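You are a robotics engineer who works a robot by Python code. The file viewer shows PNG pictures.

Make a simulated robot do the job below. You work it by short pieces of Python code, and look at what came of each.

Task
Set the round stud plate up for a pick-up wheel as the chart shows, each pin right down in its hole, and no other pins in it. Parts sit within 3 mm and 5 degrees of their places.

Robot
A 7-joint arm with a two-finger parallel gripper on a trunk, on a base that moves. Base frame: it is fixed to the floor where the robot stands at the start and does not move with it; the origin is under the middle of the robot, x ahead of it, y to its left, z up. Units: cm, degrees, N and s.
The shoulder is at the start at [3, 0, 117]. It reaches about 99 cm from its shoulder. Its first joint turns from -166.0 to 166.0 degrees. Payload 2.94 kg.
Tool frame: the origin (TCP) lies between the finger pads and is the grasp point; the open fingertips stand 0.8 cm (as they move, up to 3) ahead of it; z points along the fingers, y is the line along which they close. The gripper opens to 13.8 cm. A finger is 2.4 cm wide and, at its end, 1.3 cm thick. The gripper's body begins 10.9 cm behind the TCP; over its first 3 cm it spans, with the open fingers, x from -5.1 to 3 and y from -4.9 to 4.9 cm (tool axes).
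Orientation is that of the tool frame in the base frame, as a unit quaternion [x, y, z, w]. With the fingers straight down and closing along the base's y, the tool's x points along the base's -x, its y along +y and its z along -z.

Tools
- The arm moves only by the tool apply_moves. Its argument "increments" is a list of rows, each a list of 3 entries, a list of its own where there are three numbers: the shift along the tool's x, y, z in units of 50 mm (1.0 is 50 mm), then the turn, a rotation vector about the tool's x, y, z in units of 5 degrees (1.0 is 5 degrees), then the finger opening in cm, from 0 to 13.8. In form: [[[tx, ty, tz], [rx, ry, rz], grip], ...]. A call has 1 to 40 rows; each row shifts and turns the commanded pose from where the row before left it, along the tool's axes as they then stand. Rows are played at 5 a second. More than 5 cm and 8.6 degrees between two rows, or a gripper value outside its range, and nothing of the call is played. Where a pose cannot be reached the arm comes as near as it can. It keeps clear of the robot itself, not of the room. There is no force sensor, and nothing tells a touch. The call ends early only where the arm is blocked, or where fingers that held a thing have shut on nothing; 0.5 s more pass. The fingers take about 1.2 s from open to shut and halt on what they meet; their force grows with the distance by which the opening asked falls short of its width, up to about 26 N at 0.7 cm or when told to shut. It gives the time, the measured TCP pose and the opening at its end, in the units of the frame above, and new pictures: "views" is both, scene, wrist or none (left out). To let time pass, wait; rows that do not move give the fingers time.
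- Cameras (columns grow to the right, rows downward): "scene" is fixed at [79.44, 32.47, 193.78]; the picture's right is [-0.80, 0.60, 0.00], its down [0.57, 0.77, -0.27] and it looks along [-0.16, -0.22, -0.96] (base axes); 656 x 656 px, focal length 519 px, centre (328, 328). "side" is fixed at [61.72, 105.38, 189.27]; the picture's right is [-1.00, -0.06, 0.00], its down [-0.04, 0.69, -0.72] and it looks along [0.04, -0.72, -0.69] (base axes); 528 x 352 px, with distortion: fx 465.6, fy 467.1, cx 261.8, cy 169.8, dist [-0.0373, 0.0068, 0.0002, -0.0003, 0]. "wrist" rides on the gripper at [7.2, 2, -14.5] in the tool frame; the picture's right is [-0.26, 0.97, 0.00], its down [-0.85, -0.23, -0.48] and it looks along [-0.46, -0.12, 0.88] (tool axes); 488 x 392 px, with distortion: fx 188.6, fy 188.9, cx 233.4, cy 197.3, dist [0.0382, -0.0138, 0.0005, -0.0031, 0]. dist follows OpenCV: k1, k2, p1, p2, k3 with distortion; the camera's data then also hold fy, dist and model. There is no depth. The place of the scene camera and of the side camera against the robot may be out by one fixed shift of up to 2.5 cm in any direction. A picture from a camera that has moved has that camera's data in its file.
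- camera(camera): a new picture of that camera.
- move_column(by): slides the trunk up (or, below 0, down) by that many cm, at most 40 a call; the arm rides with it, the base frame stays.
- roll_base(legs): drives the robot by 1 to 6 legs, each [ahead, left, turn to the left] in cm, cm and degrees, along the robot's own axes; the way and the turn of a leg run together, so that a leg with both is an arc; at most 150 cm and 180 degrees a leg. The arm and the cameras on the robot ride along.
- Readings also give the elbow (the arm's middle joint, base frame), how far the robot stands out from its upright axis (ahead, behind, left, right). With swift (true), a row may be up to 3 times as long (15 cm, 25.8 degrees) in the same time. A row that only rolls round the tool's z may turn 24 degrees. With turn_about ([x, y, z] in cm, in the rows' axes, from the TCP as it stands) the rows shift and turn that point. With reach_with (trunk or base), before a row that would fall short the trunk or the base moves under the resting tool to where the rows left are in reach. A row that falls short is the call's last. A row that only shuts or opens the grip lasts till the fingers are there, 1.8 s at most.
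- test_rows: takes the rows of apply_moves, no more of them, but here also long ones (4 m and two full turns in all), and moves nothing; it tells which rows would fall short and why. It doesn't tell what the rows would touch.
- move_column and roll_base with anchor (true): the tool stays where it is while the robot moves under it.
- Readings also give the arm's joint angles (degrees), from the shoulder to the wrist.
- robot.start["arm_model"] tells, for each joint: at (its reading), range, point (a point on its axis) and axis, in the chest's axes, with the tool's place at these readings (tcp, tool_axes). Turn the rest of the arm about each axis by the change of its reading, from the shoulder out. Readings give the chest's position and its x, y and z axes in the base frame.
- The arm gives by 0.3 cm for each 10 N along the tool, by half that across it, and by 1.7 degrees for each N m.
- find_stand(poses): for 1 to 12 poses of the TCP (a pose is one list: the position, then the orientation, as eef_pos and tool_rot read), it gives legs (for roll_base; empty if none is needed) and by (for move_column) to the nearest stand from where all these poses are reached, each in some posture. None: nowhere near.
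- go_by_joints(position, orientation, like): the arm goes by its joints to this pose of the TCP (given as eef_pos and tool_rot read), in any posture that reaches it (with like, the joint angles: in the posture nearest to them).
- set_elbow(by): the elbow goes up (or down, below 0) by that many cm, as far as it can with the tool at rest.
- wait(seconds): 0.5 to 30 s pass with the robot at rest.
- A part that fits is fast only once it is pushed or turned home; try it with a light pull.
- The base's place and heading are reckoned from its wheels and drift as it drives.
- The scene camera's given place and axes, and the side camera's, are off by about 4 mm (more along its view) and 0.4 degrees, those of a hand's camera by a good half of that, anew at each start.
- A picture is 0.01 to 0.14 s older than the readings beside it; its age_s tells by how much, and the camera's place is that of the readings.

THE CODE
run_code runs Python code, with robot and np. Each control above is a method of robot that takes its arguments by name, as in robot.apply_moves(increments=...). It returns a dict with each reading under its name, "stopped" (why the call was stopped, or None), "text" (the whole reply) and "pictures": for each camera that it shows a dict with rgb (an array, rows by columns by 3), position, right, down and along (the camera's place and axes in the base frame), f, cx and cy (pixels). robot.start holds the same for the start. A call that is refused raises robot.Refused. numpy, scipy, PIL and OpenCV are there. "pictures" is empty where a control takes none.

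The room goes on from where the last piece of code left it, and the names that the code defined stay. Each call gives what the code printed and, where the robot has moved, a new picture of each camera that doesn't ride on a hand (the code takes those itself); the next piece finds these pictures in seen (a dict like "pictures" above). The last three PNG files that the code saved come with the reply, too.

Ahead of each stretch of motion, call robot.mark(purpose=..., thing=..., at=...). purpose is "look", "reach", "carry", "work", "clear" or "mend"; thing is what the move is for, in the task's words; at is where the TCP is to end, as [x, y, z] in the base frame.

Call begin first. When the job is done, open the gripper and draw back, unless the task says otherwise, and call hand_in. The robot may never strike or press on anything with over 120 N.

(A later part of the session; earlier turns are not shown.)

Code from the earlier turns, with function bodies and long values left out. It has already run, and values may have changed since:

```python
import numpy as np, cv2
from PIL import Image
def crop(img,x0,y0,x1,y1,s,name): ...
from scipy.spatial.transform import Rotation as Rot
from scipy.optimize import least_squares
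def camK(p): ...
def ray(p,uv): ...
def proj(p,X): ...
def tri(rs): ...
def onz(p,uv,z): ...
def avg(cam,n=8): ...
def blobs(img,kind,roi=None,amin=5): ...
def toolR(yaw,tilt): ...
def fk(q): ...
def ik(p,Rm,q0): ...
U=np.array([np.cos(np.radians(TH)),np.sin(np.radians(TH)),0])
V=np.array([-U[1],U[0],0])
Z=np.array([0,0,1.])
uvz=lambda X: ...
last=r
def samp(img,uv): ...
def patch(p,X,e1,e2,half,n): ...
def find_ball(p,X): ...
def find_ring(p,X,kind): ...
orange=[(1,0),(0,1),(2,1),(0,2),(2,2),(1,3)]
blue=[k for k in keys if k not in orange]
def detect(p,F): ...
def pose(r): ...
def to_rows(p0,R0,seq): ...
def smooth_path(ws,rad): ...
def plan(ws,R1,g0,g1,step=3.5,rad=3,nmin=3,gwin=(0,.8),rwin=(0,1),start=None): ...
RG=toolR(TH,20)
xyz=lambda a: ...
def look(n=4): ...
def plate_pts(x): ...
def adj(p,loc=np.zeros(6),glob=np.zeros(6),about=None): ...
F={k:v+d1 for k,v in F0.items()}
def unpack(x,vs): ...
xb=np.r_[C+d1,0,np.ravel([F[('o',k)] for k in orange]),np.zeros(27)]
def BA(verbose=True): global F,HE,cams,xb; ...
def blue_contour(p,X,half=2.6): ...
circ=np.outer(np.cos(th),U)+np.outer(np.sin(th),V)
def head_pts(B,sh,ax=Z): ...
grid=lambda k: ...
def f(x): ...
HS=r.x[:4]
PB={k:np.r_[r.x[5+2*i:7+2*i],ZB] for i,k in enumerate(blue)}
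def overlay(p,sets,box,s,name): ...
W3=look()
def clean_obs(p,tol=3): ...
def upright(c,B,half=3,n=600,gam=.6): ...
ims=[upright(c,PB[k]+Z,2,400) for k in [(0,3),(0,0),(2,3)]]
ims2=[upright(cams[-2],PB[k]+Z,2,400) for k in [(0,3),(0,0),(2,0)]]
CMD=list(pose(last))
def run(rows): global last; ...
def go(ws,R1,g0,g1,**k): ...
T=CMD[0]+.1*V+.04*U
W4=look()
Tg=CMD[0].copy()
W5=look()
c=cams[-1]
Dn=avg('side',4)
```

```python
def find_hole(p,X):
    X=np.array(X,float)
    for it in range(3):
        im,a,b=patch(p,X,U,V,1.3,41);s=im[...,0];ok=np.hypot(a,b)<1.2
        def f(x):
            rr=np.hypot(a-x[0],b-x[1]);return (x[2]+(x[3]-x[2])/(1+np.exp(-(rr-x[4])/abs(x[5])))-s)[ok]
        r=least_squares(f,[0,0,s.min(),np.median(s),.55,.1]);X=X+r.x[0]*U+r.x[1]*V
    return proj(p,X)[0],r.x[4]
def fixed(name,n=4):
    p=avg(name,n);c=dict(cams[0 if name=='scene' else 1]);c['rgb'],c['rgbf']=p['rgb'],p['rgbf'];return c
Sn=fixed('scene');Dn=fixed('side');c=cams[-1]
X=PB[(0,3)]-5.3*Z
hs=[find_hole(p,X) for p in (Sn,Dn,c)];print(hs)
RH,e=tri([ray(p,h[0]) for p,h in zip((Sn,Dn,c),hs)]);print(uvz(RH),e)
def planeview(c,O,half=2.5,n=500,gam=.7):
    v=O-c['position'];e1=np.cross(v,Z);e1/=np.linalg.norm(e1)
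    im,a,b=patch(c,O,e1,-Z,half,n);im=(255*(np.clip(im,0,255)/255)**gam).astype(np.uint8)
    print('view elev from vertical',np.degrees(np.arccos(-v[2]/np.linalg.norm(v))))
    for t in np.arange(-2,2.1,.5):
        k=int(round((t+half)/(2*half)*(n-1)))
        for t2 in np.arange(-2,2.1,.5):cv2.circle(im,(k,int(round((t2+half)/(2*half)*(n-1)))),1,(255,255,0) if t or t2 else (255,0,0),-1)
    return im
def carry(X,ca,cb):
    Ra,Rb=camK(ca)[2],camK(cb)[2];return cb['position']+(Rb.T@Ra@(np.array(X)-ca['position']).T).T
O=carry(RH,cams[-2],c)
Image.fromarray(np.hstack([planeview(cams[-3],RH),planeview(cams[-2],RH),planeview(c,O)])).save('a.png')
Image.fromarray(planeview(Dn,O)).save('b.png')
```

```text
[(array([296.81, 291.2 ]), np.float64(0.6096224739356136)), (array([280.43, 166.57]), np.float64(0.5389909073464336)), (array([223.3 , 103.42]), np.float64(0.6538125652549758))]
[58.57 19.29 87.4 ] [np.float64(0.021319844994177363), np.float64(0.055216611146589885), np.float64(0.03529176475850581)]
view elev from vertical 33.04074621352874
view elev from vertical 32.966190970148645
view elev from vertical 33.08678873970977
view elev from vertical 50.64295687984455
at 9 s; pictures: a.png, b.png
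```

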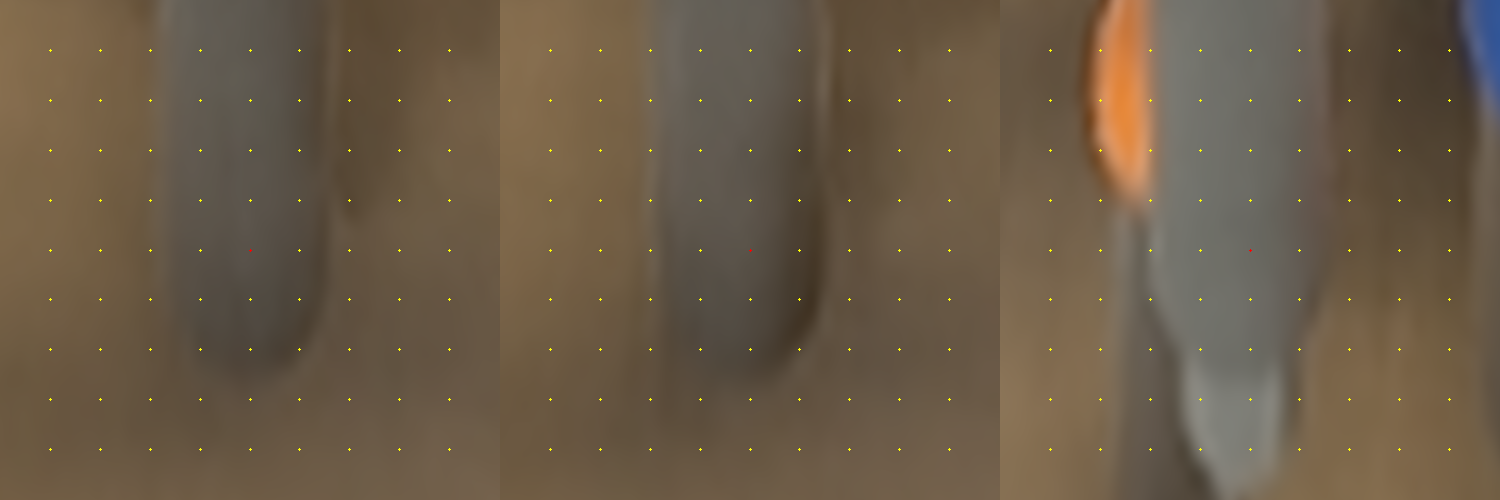

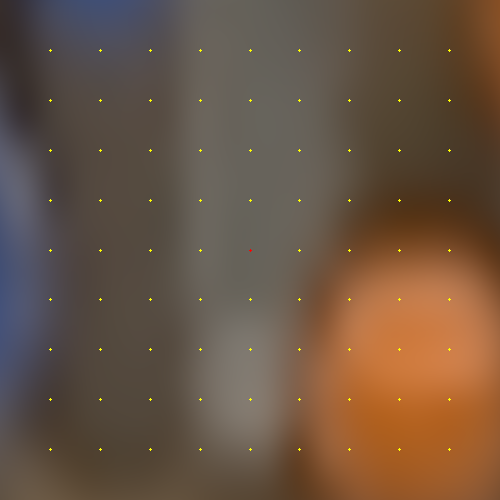

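```python
H=F[('y',5)]
T=CMD[0]+H+2.6*Z-(O+.17*V)
a=CMD[0]+(T-CMD[0])*[.6,.6,0]
rows=plan([a,T+3*Z,T],RG,0,0,start=tuple(CMD),step=4.5,rad=8)
print(len(rows),uvz(T),robot.test_rows(increments=rows)['text'])
robot.mark(purpose='carry',thing='blue pin 1',at=(T-2.6*Z).tolist())
run(rows)
W6=look(8);clean_obs(W6);BA()
c=cams[-1]
O2=carry(O+.17*V,cams[-2],c);print('foot-hole',uvz(O2-F[('y',5)]))
overlay(c,[(np.vstack([O2+.8*circ,O2-1.75*Z+.5*circ]),(0,255,0)),(F[('y',5)]+.55*circ,(255,0,255))],(200,105,260,165),16,'a.png')
crop(W6['rgb'],0,0,488,392,2,'b.png')
Dn=fixed('side');crop(Dn['rgb'],150,90,230,170,10,'c.png')
```

```text
14 [96.47 17.3  97.41] every row is in reach
stopped None t 12.5 uvz [96.51 17.37 97.57] meas-cmd [0.04 0.07 0.16] rot err [ 0.07 -0.13  0.15] grip 2.07 q [-2.3, 63.3, -38.7, 53.7, 47.6, 55.6, -34.8] chest [30.28, 24.67, 116.94]
plate [90.41 19.69 87.49] -0.19 [0.16 0.2  0.15 0.09] HE [ 0.03  0.1   0.13 -0.23 -0.11 -0.14] [0.19 0.15 0.15 0.06 0.08 0.09]
0 22 0.05 [] [-0.09  0.15  0.01  0.24  0.09  0.21]
1 18 0.08 [(('r', 4), np.float64(0.6))] [0.17 0.02 0.28 0.21 0.02 0.09]
2 16 0.06 [] [-0.01 -0.21 -0.01  0.02 -0.02 -0.28]
3 22 0.04 [] [-0.02 -0.01 -0.03 -0.02  0.02 -0.04]
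4 12 0.08 [] [-0.   -0.01  0.03 -0.04  0.05  0.04]
5 13 0.08 [] [ 0.02 -0.01  0.02  0.04 -0.01  0.07]
6 9 0.09 [] [ 0.02  0.01  0.03 -0.    0.06 -0.06]
7 10 0.11 [(('w', 2), np.float64(1.3))] [ 0.03 -0.01  0.04 -0.02 -0.09  0.02]
8 10 0.06 [] [-0.05  0.02 -0.08 -0.01 -0.01 -0.03]
foot-hole [0.06 0.1  2.55]
at 12 s; pictures: scene, side, a.png, b.png, c.png
```

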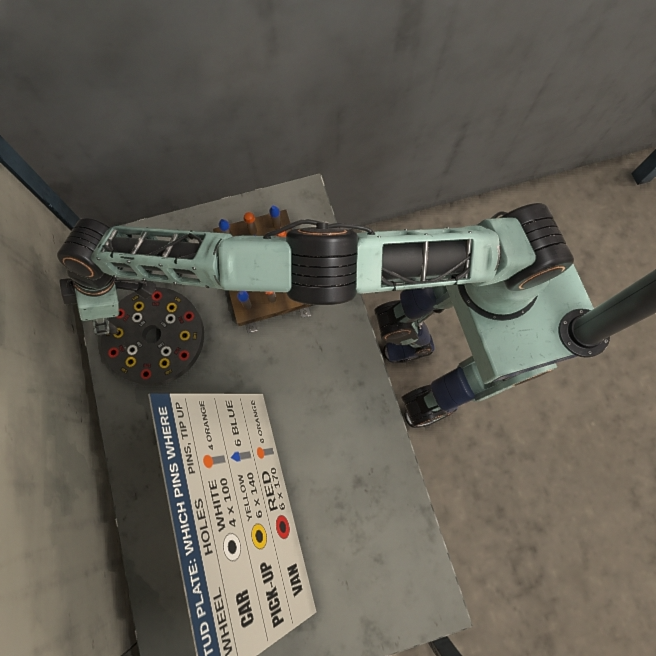

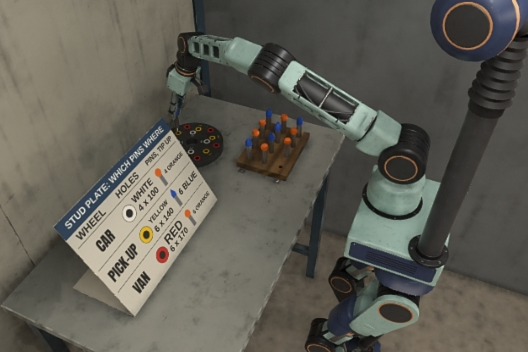

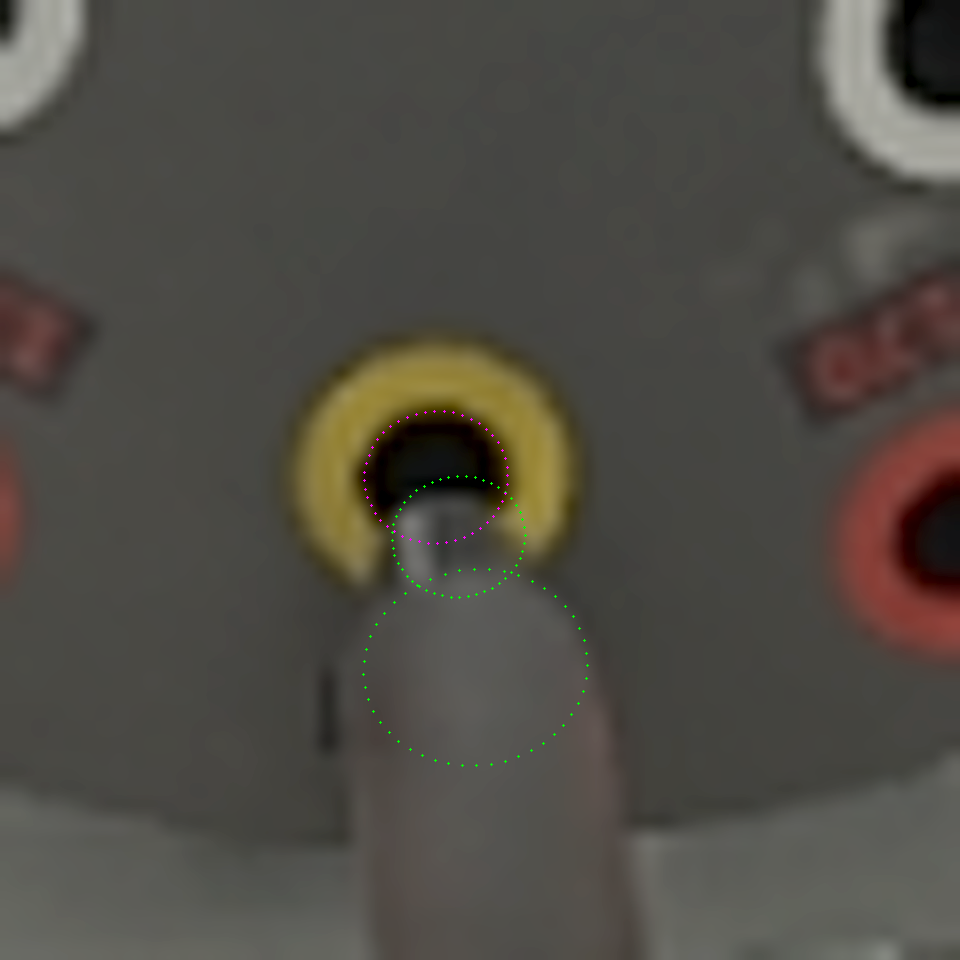

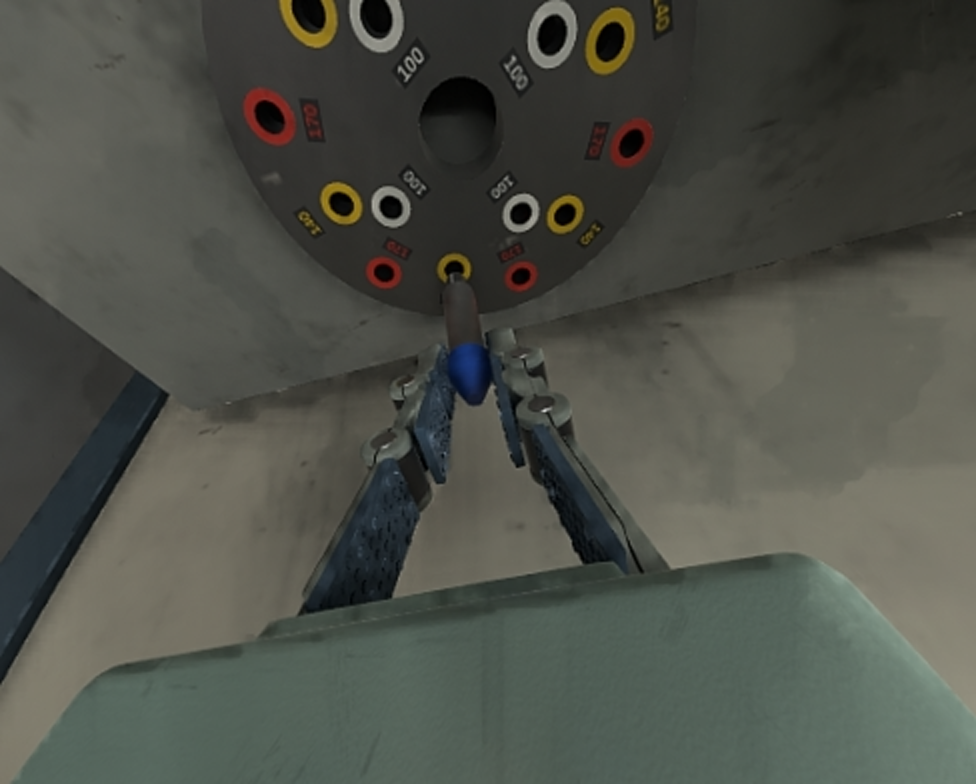

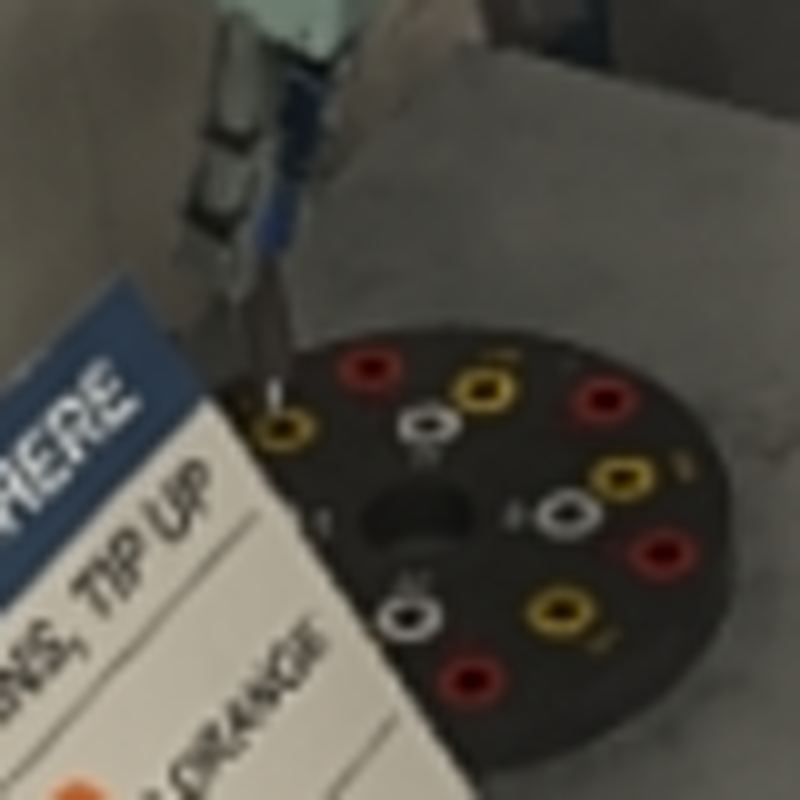

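```python
def pv(c,H,half=2.5,n=500,up=1.5,lo=None,hi=None):
    O=H+up*Z;v=O-c['position'];e1=np.cross(v,Z);e1/=np.linalg.norm(e1)
    im,a,b=patch(c,O,e1,-Z,half,n);g=im@[.299,.587,.114]
    lo=np.percentile(g,2) if lo is None else lo;hi=np.percentile(g,97) if hi is None else hi
    im=np.repeat((255*np.clip((g-lo)/(hi-lo),0,1)).astype(np.uint8)[...,None],3,2).copy()
    print('right =',uvz(e1),'view from vertical',round(np.degrees(np.arccos(-v[2]/np.linalg.norm(v))),1))
    for t in np.arange(-2,2.1,.5):
        k=int(round((t+half)/(2*half)*(n-1)))
        for t2 in np.arange(-2,2.1,.5):cv2.circle(im,(k,int(round((t2+half)/(2*half)*(n-1)))),2,(255,255,0) if t else (255,0,0),-1)
    return im
Sn=fixed('scene',8);Dn=fixed('side',8);H=F[('y',5)]
Image.fromarray(np.hstack([pv(c,H),pv(Sn,H),pv(Dn,H)])).save('a.png')
def lum(p,box,s,lo,hi):
    x0,y0,x1,y1=box;g=p['rgbf'][y0:y1,x0:x1]@[.299,.587,.114]
    g=cv2.resize(g,None,fx=s,fy=s,interpolation=cv2.INTER_CUBIC);im=np.repeat((255*np.clip((g-lo)/(hi-lo),0,1)).astype(np.uint8)[...,None],3,2).copy()
    return im
def dots(im,p,X,box,s,col):
    for u in proj(p,X):cv2.circle(im,(int(round((u[0]-box[0]+.5)*s-.5)),int(round((u[1]-box[1]+.5)*s-.5))),1,col,-1)
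    return im
box=(215,128,245,175);M=np.vstack([O2+.8*circ[::2],O2-1.75*Z+.5*circ[::2]])
Image.fromarray(np.hstack([dots(lum(p,box,16,30,140),c,M,box,16,(0,255,0)) for p in (W4,W5,W6)])).save('b.png')
for k in W6['obs']:print(k,np.array(find_ring(c,F[k],k[0])[1]))
```

```text
right = [-0.17 -0.99  0.  ] view from vertical 31.8
right = [-0.77 -0.64  0.  ] view from vertical 27.1
right = [-0.8  -0.59  0.  ] view from vertical 52.3
('y', 0) [0.6  1.02 0.09]
('y', 3) [0.61 1.02 0.08]
('y', 4) [0.6  1.02 0.1 ]
('r', 0) [0.6  1.02 0.09]
('r', 3) [0.59 1.02 0.09]
('r', 4) [0.58 1.02 0.12]
('r', 5) [0.58 1.02 0.09]
('w', 0) [0.6  1.02 0.14]
('w', 2) [0.61 1.02 0.26]
('w', 3) [0.6  1.02 0.13]
at 12 s; pictures: a.png, b.png
```

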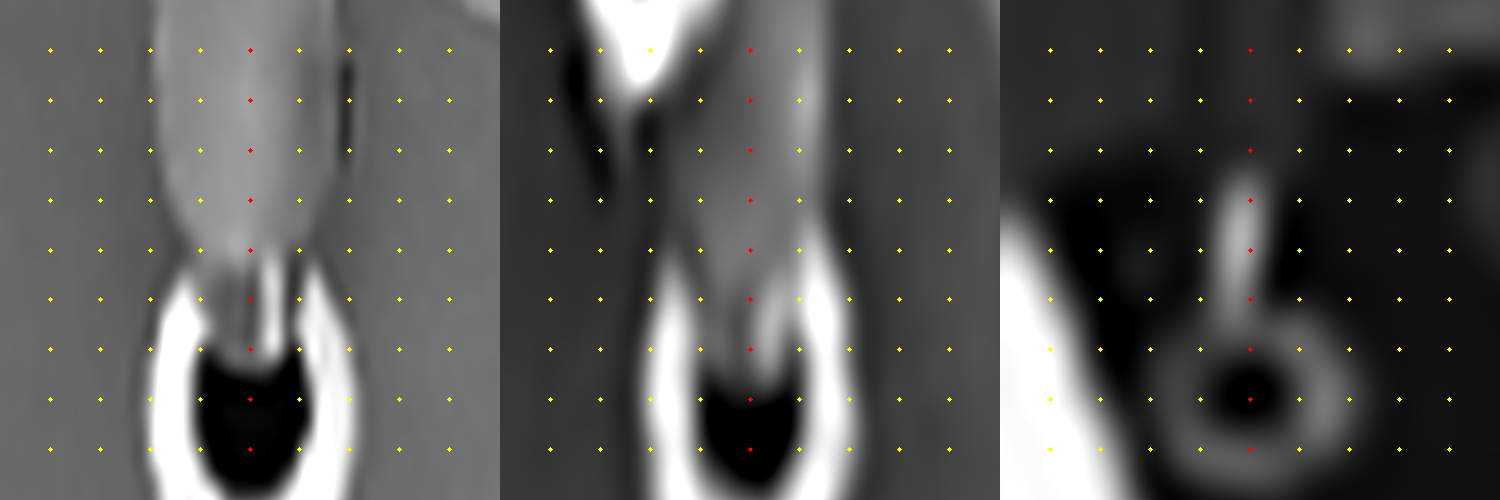

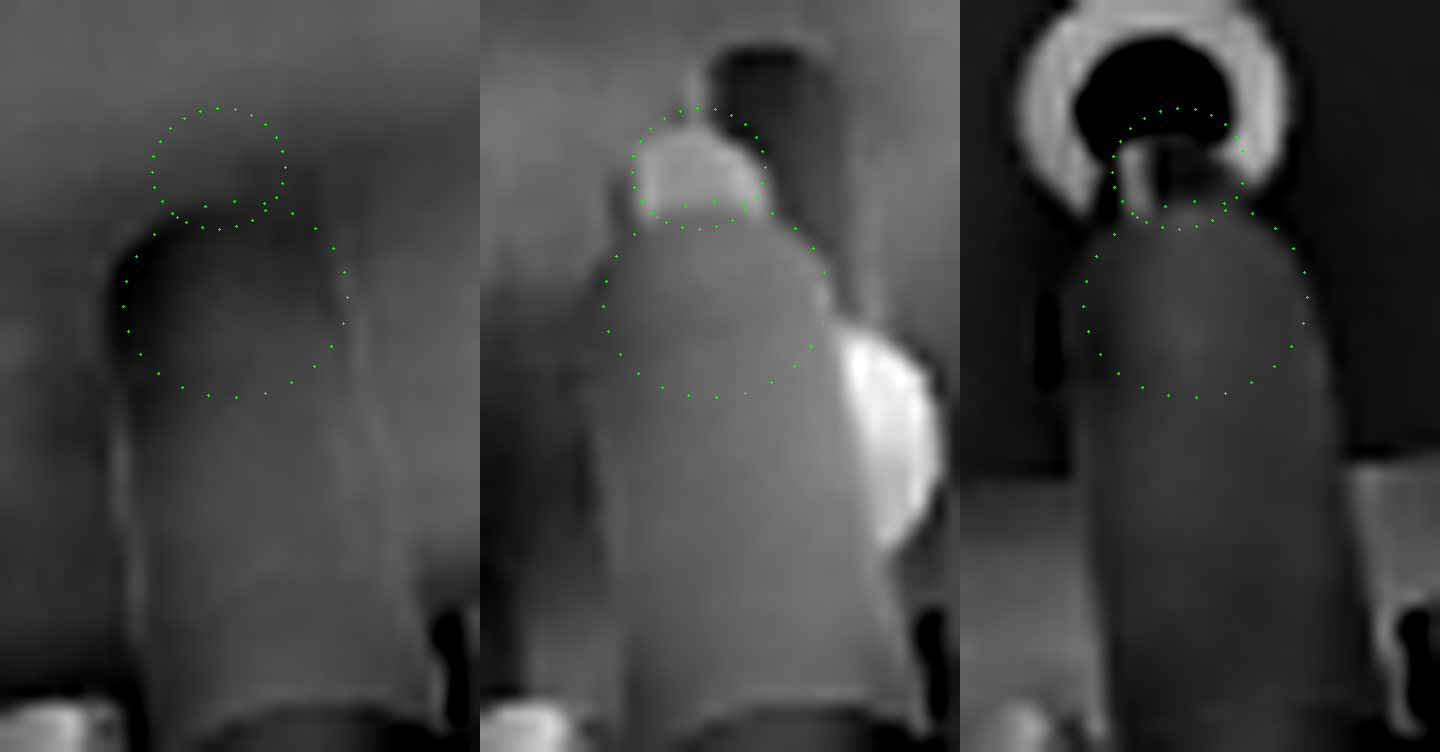

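```python
FOOT=(H+xyz([.07,.05,2.55]),len(cams)-1)
a=CMD[0]+xyz([-.07,-.05,-.5]);T=CMD[0]+xyz([-.07,-.05,-2.55])
robot.mark(purpose='carry',thing='blue pin 1',at=T.tolist())
go([a,T],RG,0,0,step=.7,rad=.2)
W7=look(6);clean_obs(W7);BA(False);c=cams[-1]
O3=carry(FOOT[0],cams[FOOT[1]],c);H=F[('y',5)];print('foot-hole',uvz(O3-H))
Sn=fixed('scene',4);Dn=fixed('side',4)
Image.fromarray(np.hstack([pv(c,H,up=.5),pv(Sn,H,up=.5),pv(Dn,H,up=.5)])).save('a.png')
box=(212,128,252,208)
Image.fromarray(np.hstack([lum(p,box,12,20,140) for p in (W6,W7)])).save('b.png')
```

```text
stopped None t 14.0 uvz [96.42 17.3  94.97] meas-cmd [0.02 0.05 0.11] rot err [-0.02 -0.    0.16] grip 2.07 q [-2.0, 64.8, -37.4, 54.7, 48.2, 53.1, -35.8] chest [30.29, 24.67, 116.94]
plate [90.4  19.67 87.47] -0.22 [0.16 0.2  0.15 0.08] HE [ 0.04  0.1   0.15 -0.23 -0.14 -0.1 ] [0.19 0.15 0.15 0.05 0.06 0.07]
foot-hole [-0.    0.03  0.04]
right = [-0.16 -0.99  0.  ] view from vertical 34.0
right = [-0.77 -0.64  0.  ] view from vertical 26.9
right = [-0.8  -0.59  0.  ] view from vertical 52.0
at 14 s; pictures: scene, side, a.png, b.png
```

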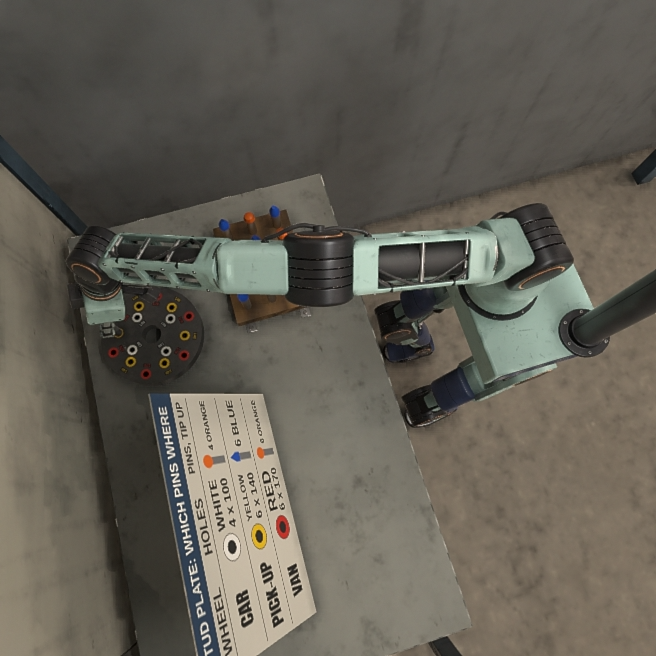

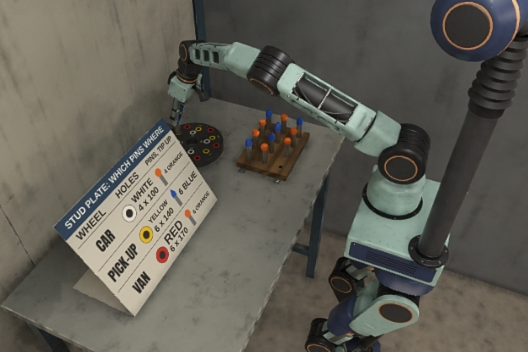

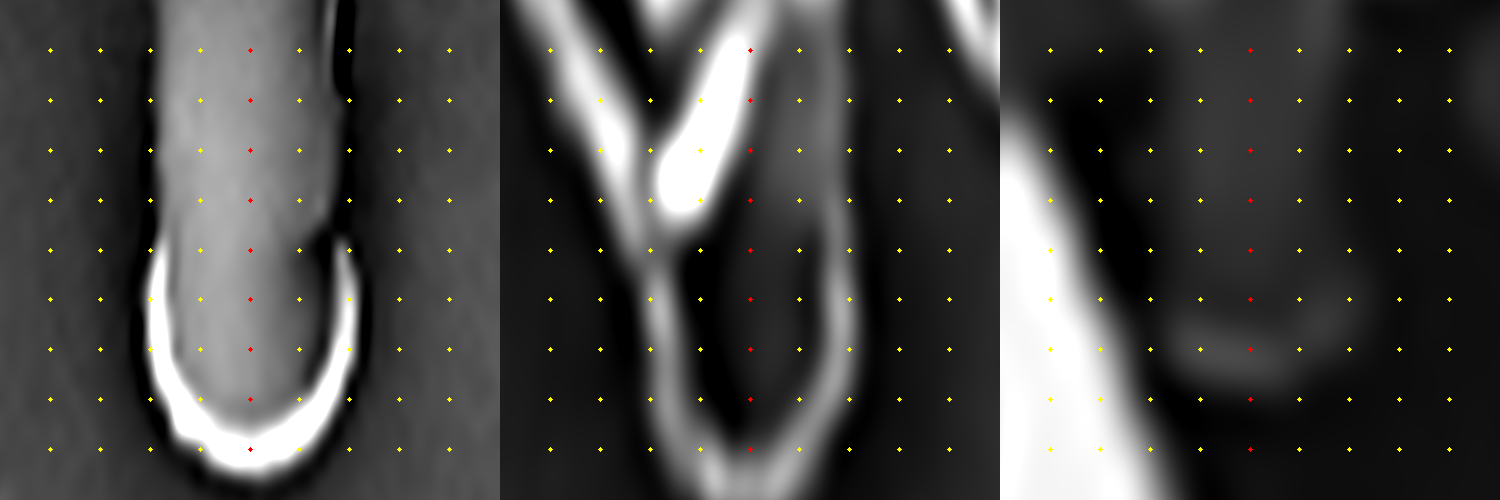

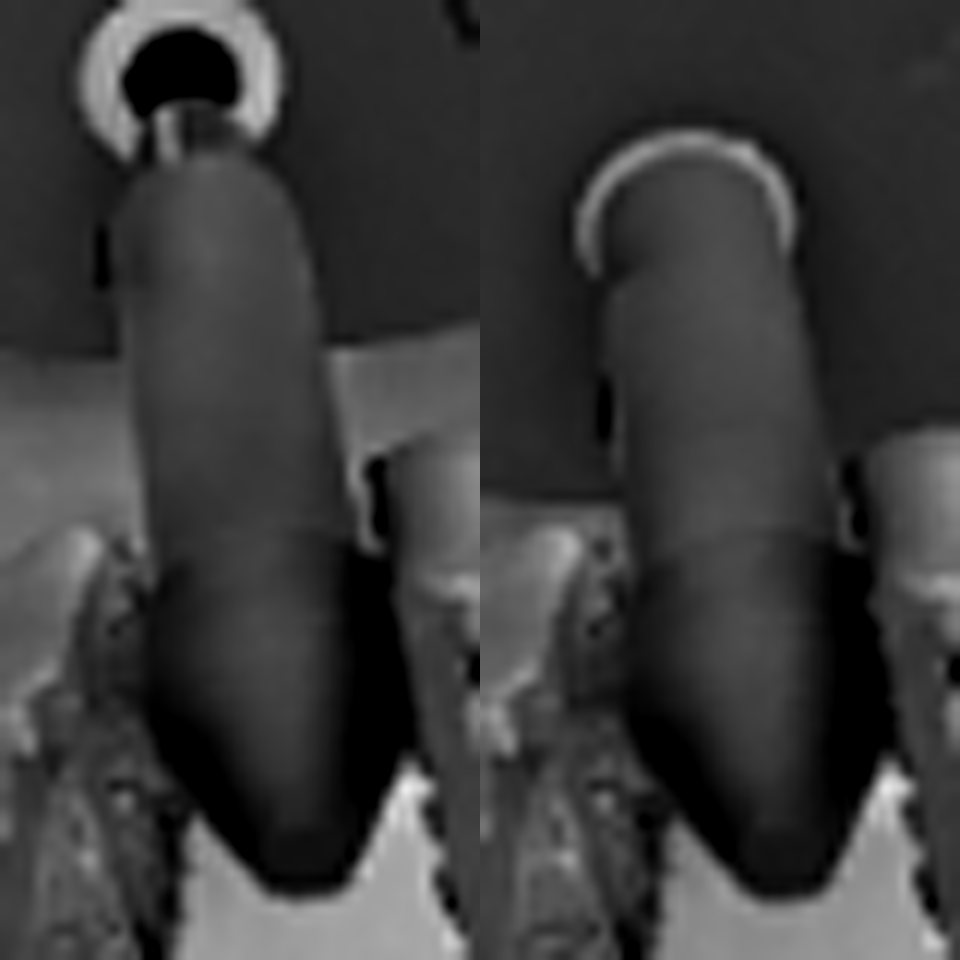

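```python
T=CMD[0]-.33*Z
robot.mark(purpose='work',thing='blue pin 1',at=T.tolist())
go([T],RG,0,0,nmin=2)
W8=look(6);clean_obs(W8);BA(False);c=cams[-1]
O3=carry(FOOT[0],cams[FOOT[1]],c);H=F[('y',5)];print('foot-hole',uvz(O3-H))
Image.fromarray(np.hstack([lum(p,box,12,20,140) for p in (W7,W8)])).save('b.png')
```

```text
stopped None t 14.9 uvz [96.48 17.34 94.89] meas-cmd [0.08 0.09 0.36] rot err [-0.1  -0.34  0.06] grip 2.07 q [-1.9, 64.9, -37.2, 54.7, 48.3, 52.8, -36.0] chest [30.25, 24.7, 116.94]
plate [90.4  19.67 87.45] -0.22 [0.16 0.2  0.15 0.07] HE [ 0.04  0.1   0.17 -0.22 -0.13 -0.1 ] [0.19 0.15 0.15 0.05 0.06 0.07]
foot-hole [ 0.    0.01 -0.05]
at 15 s; pictures: scene, side, b.png
```

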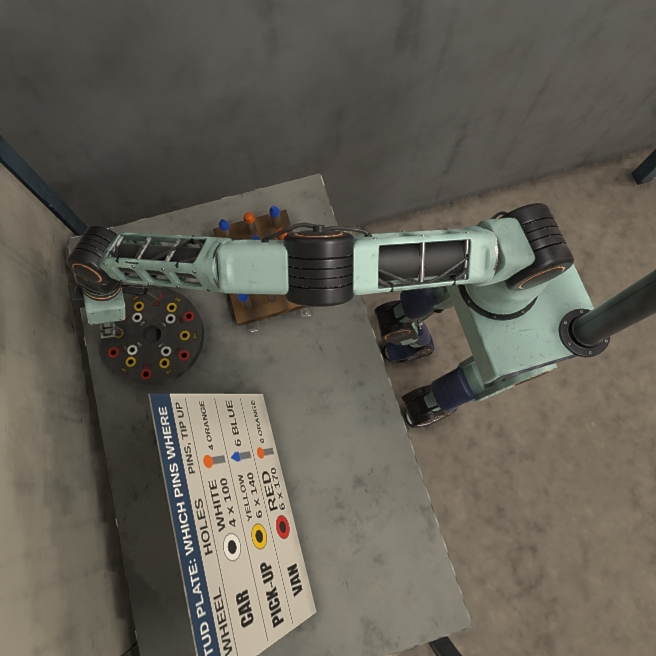

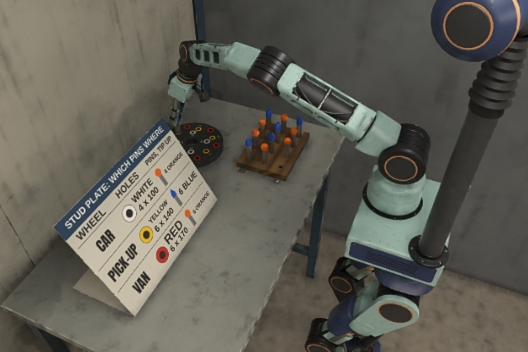

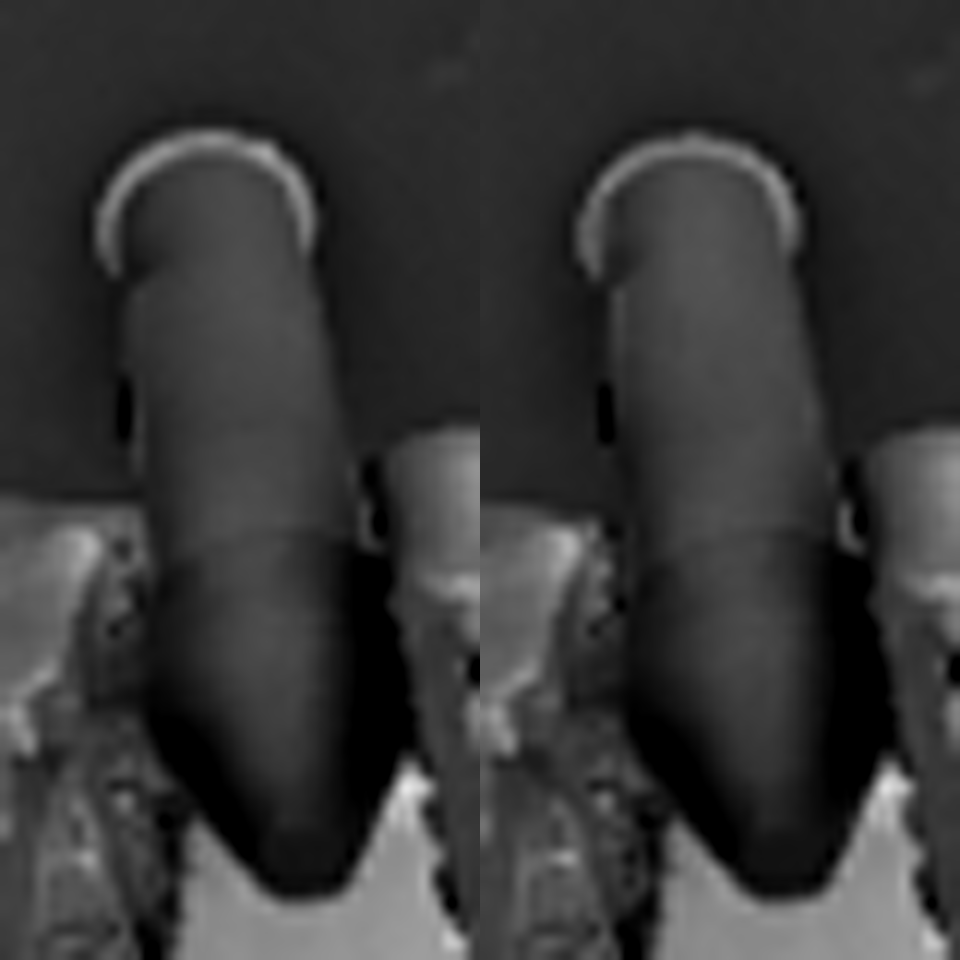

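```python
def rack_grid():
    A=np.array([[1,k[0],k[1]] for k in orange],float);Bm=np.array([F[('o',k)] for k in orange])
    def f(x):
        a=np.radians(x[2]);u=np.cos(a)*U+np.sin(a)*V;v=np.cross(Z,u)
        return lambda k:np.r_[x[:2],xb[2]-.02]+5.5*k[0]*u+5.5*k[1]*v
    r=least_squares(lambda x:np.ravel([(f(x)(k)-F[('o',k)])[:2] for k in orange]),[56,-17,0]);return f(r.x)
OFF=xyz([.62,.16,-7.41])
print({k:uvz(rack_grid()(k)) for k in blue},{i:uvz(F[('y',i)]) for i in range(6)})
def release_and_reach(n,k):
    T=rack_grid()(k)-OFF;up=CMD[0]+.25*Z;zt=101.3
    robot.mark(purpose='clear',thing='blue pin %d'%(n-1),at=up.tolist())
    run(to_rows(*CMD,[(up,RG,2.9),(up,RG,4.0)]))
    ws=[np.r_[up[:2],zt],np.r_[T[:2],zt],T]
    rows=plan(ws,RG,4.0,4.0,start=tuple(CMD),step=4.5,rad=2.8)
    t=robot.test_rows(increments=rows)['text'];print(len(rows),t)
    if 'every row' not in t:return False
    robot.mark(purpose='reach',thing='blue pin %d'%n,at=T.tolist())
    run(rows)
    p=look();clean_obs(p);BA(False);c=cams[-1]
    ft=carry(FOOT[0],cams[FOOT[1]],c);print('hand foot - rack hole',uvz(ft-rack_grid()(k)))
    overlay(c,[(head_pts(ft+5.6*Z,[1,1.05,2.45,.4]),(0,255,0))],(160,110,310,280),6,'a.png')
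    return True
release_and_reach(2,(1,2))
```

```text
{(0, 0): array([58.53,  2.89, 87.43]), (0, 3): array([58.51, 19.39, 87.43]), (1, 1): array([64.02,  8.39, 87.43]), (1, 2): array([64.02, 13.89, 87.43]), (2, 0): array([69.53,  2.9 , 87.43]), (2, 3): array([69.51, 19.4 , 87.43])} {0: array([91.75, 12.8 , 87.45]), 1: array([85.12, 15.08, 87.45]), 2: array([83.78, 21.95, 87.45]), 3: array([89.06, 26.54, 87.45]), 4: array([95.68, 24.27, 87.45]), 5: array([97.02, 17.4 , 87.45])}
stopped None t 15.6 uvz [96.46 17.31 94.87] meas-cmd [0.07 0.06 0.09] rot err [-0.19 -0.32  0.19] grip 3.97 q [-1.8, 64.8, -37.1, 55.0, 48.3, 52.7, -36.1] chest [30.28, 24.67, 116.93]
15 every row is in reach
stopped None t 19.0 uvz [63.4  13.78 94.79] meas-cmd [ 0.    0.05 -0.05] rot err [-0.19 -0.32  0.19] grip 3.97 q [4.6, 25.3, -31.6, 128.6, 66.0, 26.0, -91.5] chest [30.27, 24.67, 116.99]
plate [90.38 19.68 87.43] -0.23 [0.16 0.2  0.15 0.07] HE [ 0.04  0.08  0.17 -0.22 -0.14 -0.1 ] [0.19 0.15 0.15 0.05 0.06 0.06]
hand foot - rack hole [ 0.05 -0.06 -0.16]
at 19 s; pictures: scene, side, a.png
```

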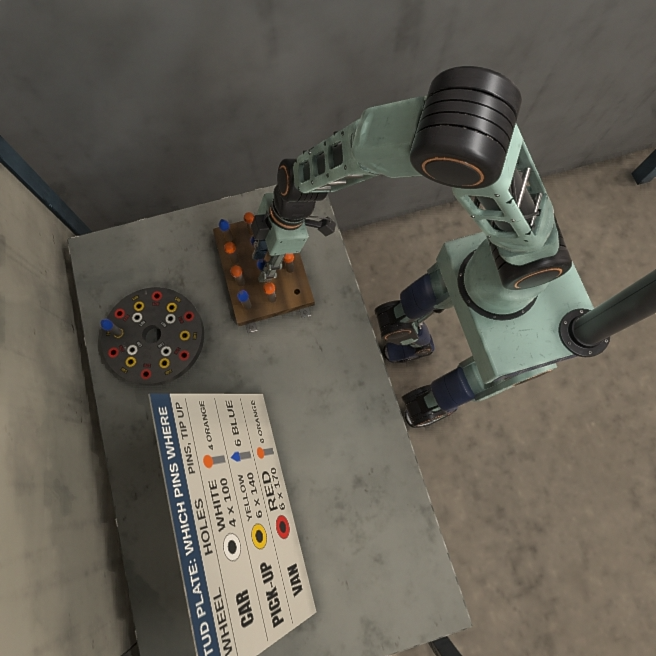

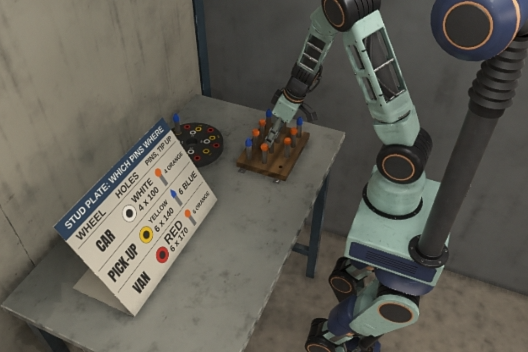

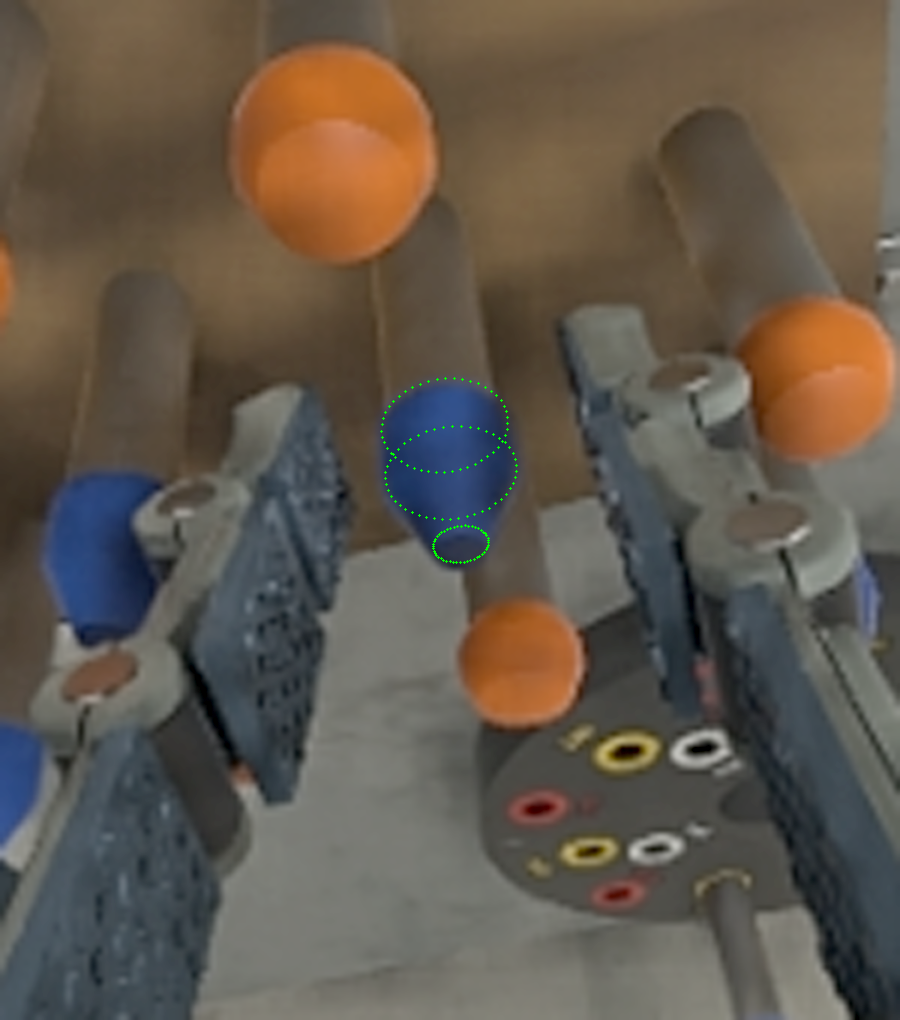

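```python
def smooth_path(ws,rad):
    ws=[np.array(w,float) for w in ws];out=[ws[0]];rad=np.broadcast_to(rad,max(len(ws)-2,1))
    for i in range(1,len(ws)-1):
        a,b,c=ws[i-1:i+2];la,lc=np.linalg.norm(b-a),np.linalg.norm(c-b)
        ra=min(rad[i-1],la*(.5 if i>1 else .999));rc=min(rad[i-1],lc*(.5 if i<len(ws)-2 else .999))
        A=b+(a-b)/la*ra;Cc=b+(c-b)/lc*rc
        out+=[(1-t)**2*A+2*t*(1-t)*b+t*t*Cc for t in np.linspace(0,1,12)]
    out=np.array(out+[ws[-1]]);s=np.r_[0,np.cumsum(np.linalg.norm(np.diff(out,axis=0),axis=1))]
    return out,s
def grip_and_carry(n,k,h,fix=np.zeros(3)):
    global CUR,PH
    ig=len(cams)-1;g=CMD[0]+fix
    robot.mark(purpose='reach',thing='blue pin %d'%n,at=g.tolist())
    run(to_rows(*CMD,[(g,RG,3.0),(g,RG,0.0)]))
    if not 1.9<last['grip_width']<2.2:print('unexpected grip');return
    dev=rack_grid()(k)-fix-carry(FOOT[0],cams[FOOT[1]],cams[ig]);dev-=V*(dev@V)
    T=F[('y',h)]+2.3*Z-OFF-dev;zt=g[2]+12.5
    rows=plan([np.r_[g[:2],zt],np.r_[T[:2],zt],T],RG,0,0,start=tuple(CMD),step=4.0,rad=[3.5,7])
    t=robot.test_rows(increments=rows)['text'];print(len(rows),t)
    if 'every row' not in t:return
    robot.mark(purpose='carry',thing='blue pin %d'%n,at=(T-2.3*Z).tolist())
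    run(rows)
    PH=p=look(8);clean_obs(p);p['obs'].pop(('y',h),None);BA(False);c=cams[-1];H=F[('y',h)]
    dev=rack_grid()(k)-fix-carry(FOOT[0],cams[FOOT[1]],cams[ig]);dev-=V*(dev@V)
    ft=carry(FOOT[0],cams[FOOT[1]],c)+dev;CUR=(ft,len(cams)-1);print('foot-hole',uvz(ft-H))
    Sn=fixed('scene',6);Dn=fixed('side',6)
    Image.fromarray(np.hstack([pv(c,H),pv(Sn,H),pv(Dn,H)])).save('a.png')
    box=(212,126,252,206);M=np.vstack([ft+.85*circ[::2],ft-1.5*Z+.5*circ[::2]])
    Image.fromarray(np.hstack([lum(W6,box,12,20,140),dots(dots(lum(p,box,12,20,140),c,M,box,12,(0,255,0)),c,H+1.02*circ,box,12,(255,0,255))])).save('b.png')
grip_and_carry(2,(1,2),4)
```

```text
stopped None t 20.4 uvz [63.4  13.79 94.79] meas-cmd [ 0.    0.06 -0.05] rot err [-0.19 -0.32  0.19] grip 2.09 q [4.6, 25.3, -31.6, 128.6, 66.0, 26.0, -91.5] chest [30.28, 24.67, 116.99]
20 every row is in reach
stopped None t 24.7 uvz [95.18 24.23 97.14] meas-cmd [0.09 0.12 0.15] rot err [-0.14 -0.09  0.3 ] grip 2.09 q [-9.8, 58.3, -36.4, 64.2, 44.7, 49.6, -31.7] chest [30.29, 24.66, 116.9]
plate [90.39 19.67 87.43] -0.25 [0.16 0.2  0.15 0.06] HE [ 0.04  0.09  0.16 -0.2  -0.14 -0.09] [0.19 0.15 0.15 0.04 0.05 0.06]
foot-hole [-0.    0.02  2.29]
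right = [-0.16 -0.99  0.  ] view from vertical 32.3
right = [-0.72 -0.69  0.  ] view from vertical 24.4
right = [-0.79 -0.61  0.  ] view from vertical 50.9
at 25 s; pictures: scene, side, a.png, b.png
```

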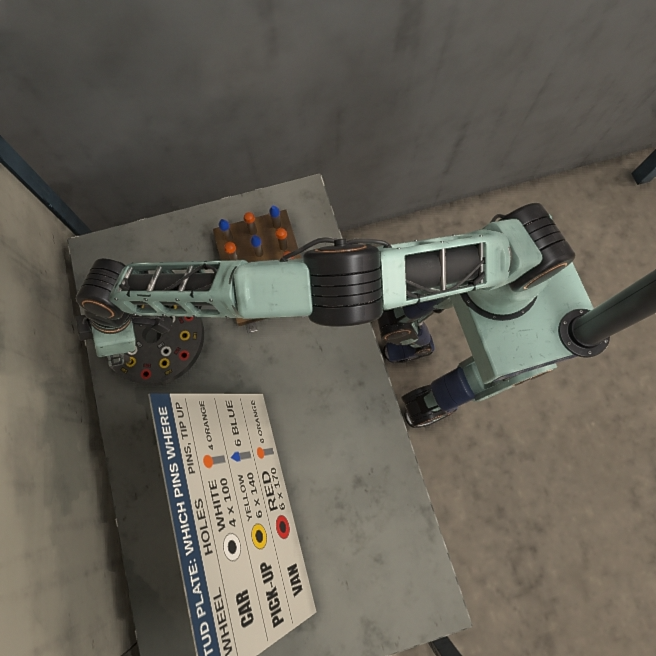

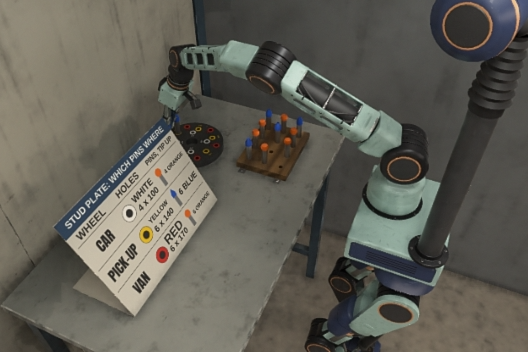

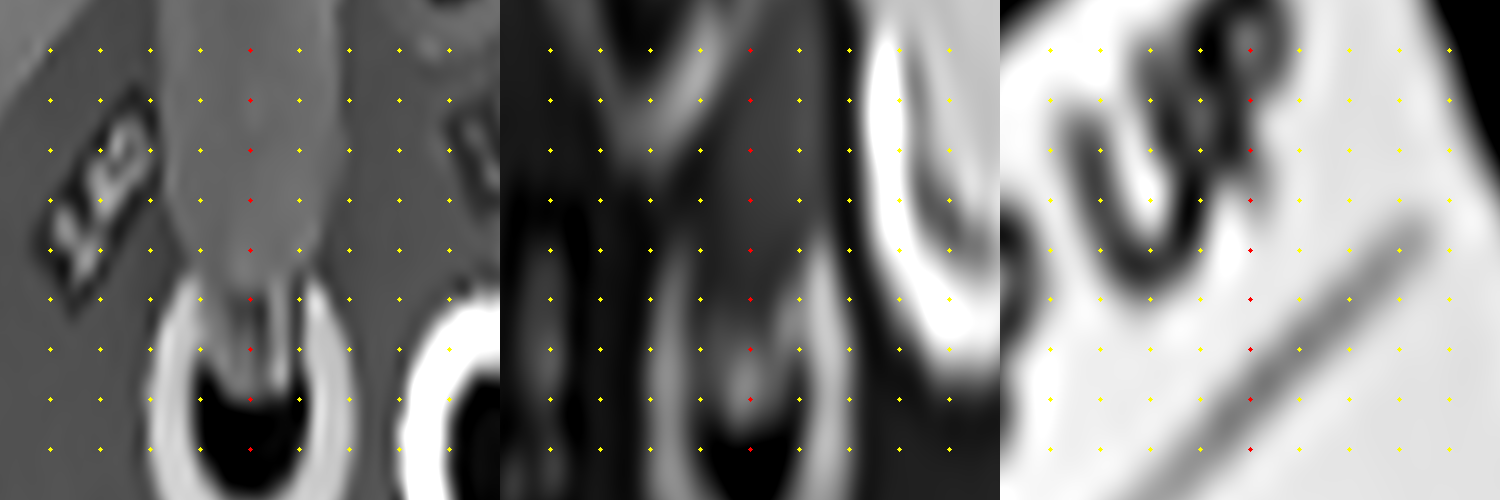

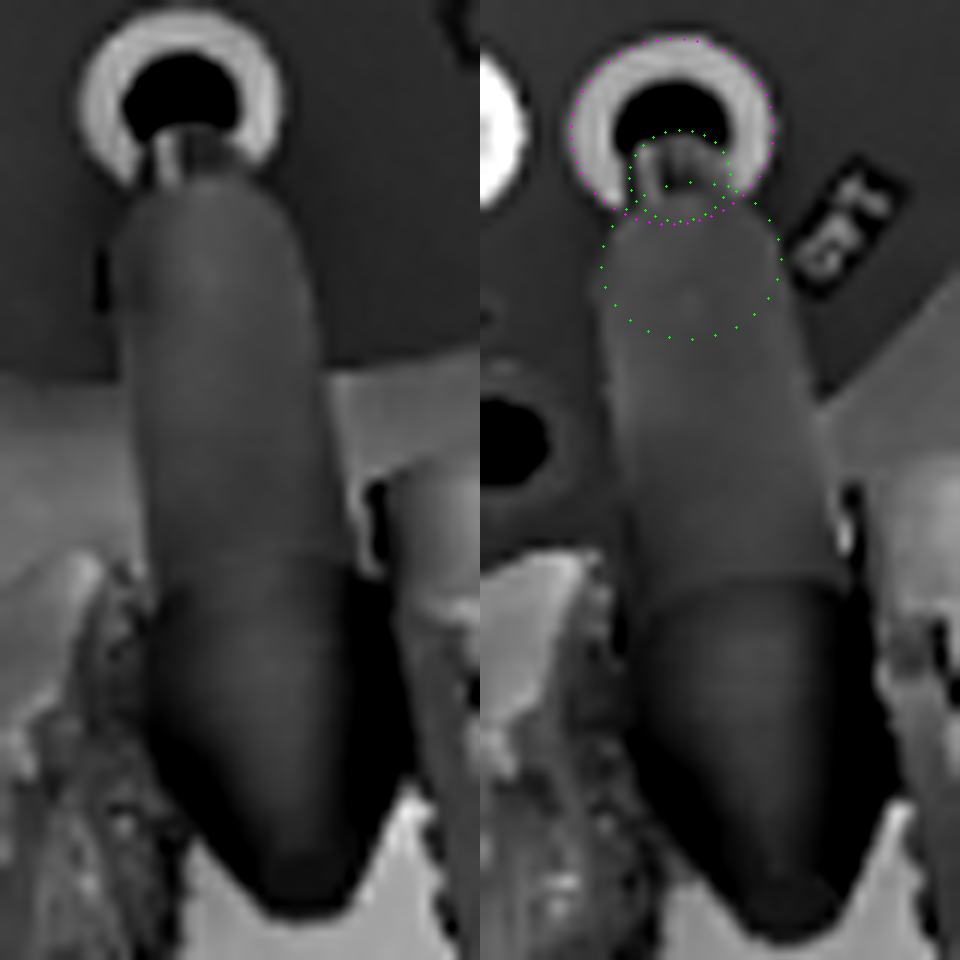

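```python
def insert(n,h,du=0,dv=0):
    global CUR
    CUR=(CUR[0]+du*U+dv*V,CUR[1])
    e=CUR[0]-F[('y',h)];a=CMD[0]-np.r_[e[:2],.5];T=CMD[0]-e-.28*Z
    robot.mark(purpose='carry',thing='blue pin %d'%n,at=T.tolist())
    go([a,T],RG,0,0,step=.7,rad=.2)
    p=look(6);clean_obs(p);p['obs'].pop(('y',h),None);BA(False);c=cams[-1];H=F[('y',h)]
    ft=carry(CUR[0],cams[CUR[1]],c);print('foot-hole',uvz(ft-H))
    box=(212,126,252,206)
    Image.fromarray(np.hstack([lum(q,box,10,20,140) for q in (PH,p)])).save('a.png')
    crop(p['rgb'],80,0,400,280,3,'b.png')
insert(2,4,du=.02,dv=-.01)
```

```text
stopped None t 26.2 uvz [95.05 24.2  94.86] meas-cmd [-0.02  0.09  0.44] rot err [-0.15 -0.2   0.3 ] grip 2.09 q [-9.3, 59.8, -35.1, 64.9, 45.4, 47.1, -32.6] chest [30.24, 24.69, 116.91]
plate [90.39 19.68 87.44] -0.24 [0.16 0.19 0.14 0.06] HE [ 0.04  0.1   0.15 -0.2  -0.13 -0.08] [0.19 0.15 0.15 0.04 0.05 0.06]
foot-hole [-0.02  0.    0.02]
at 26 s; pictures: scene, side, a.png, b.png
```

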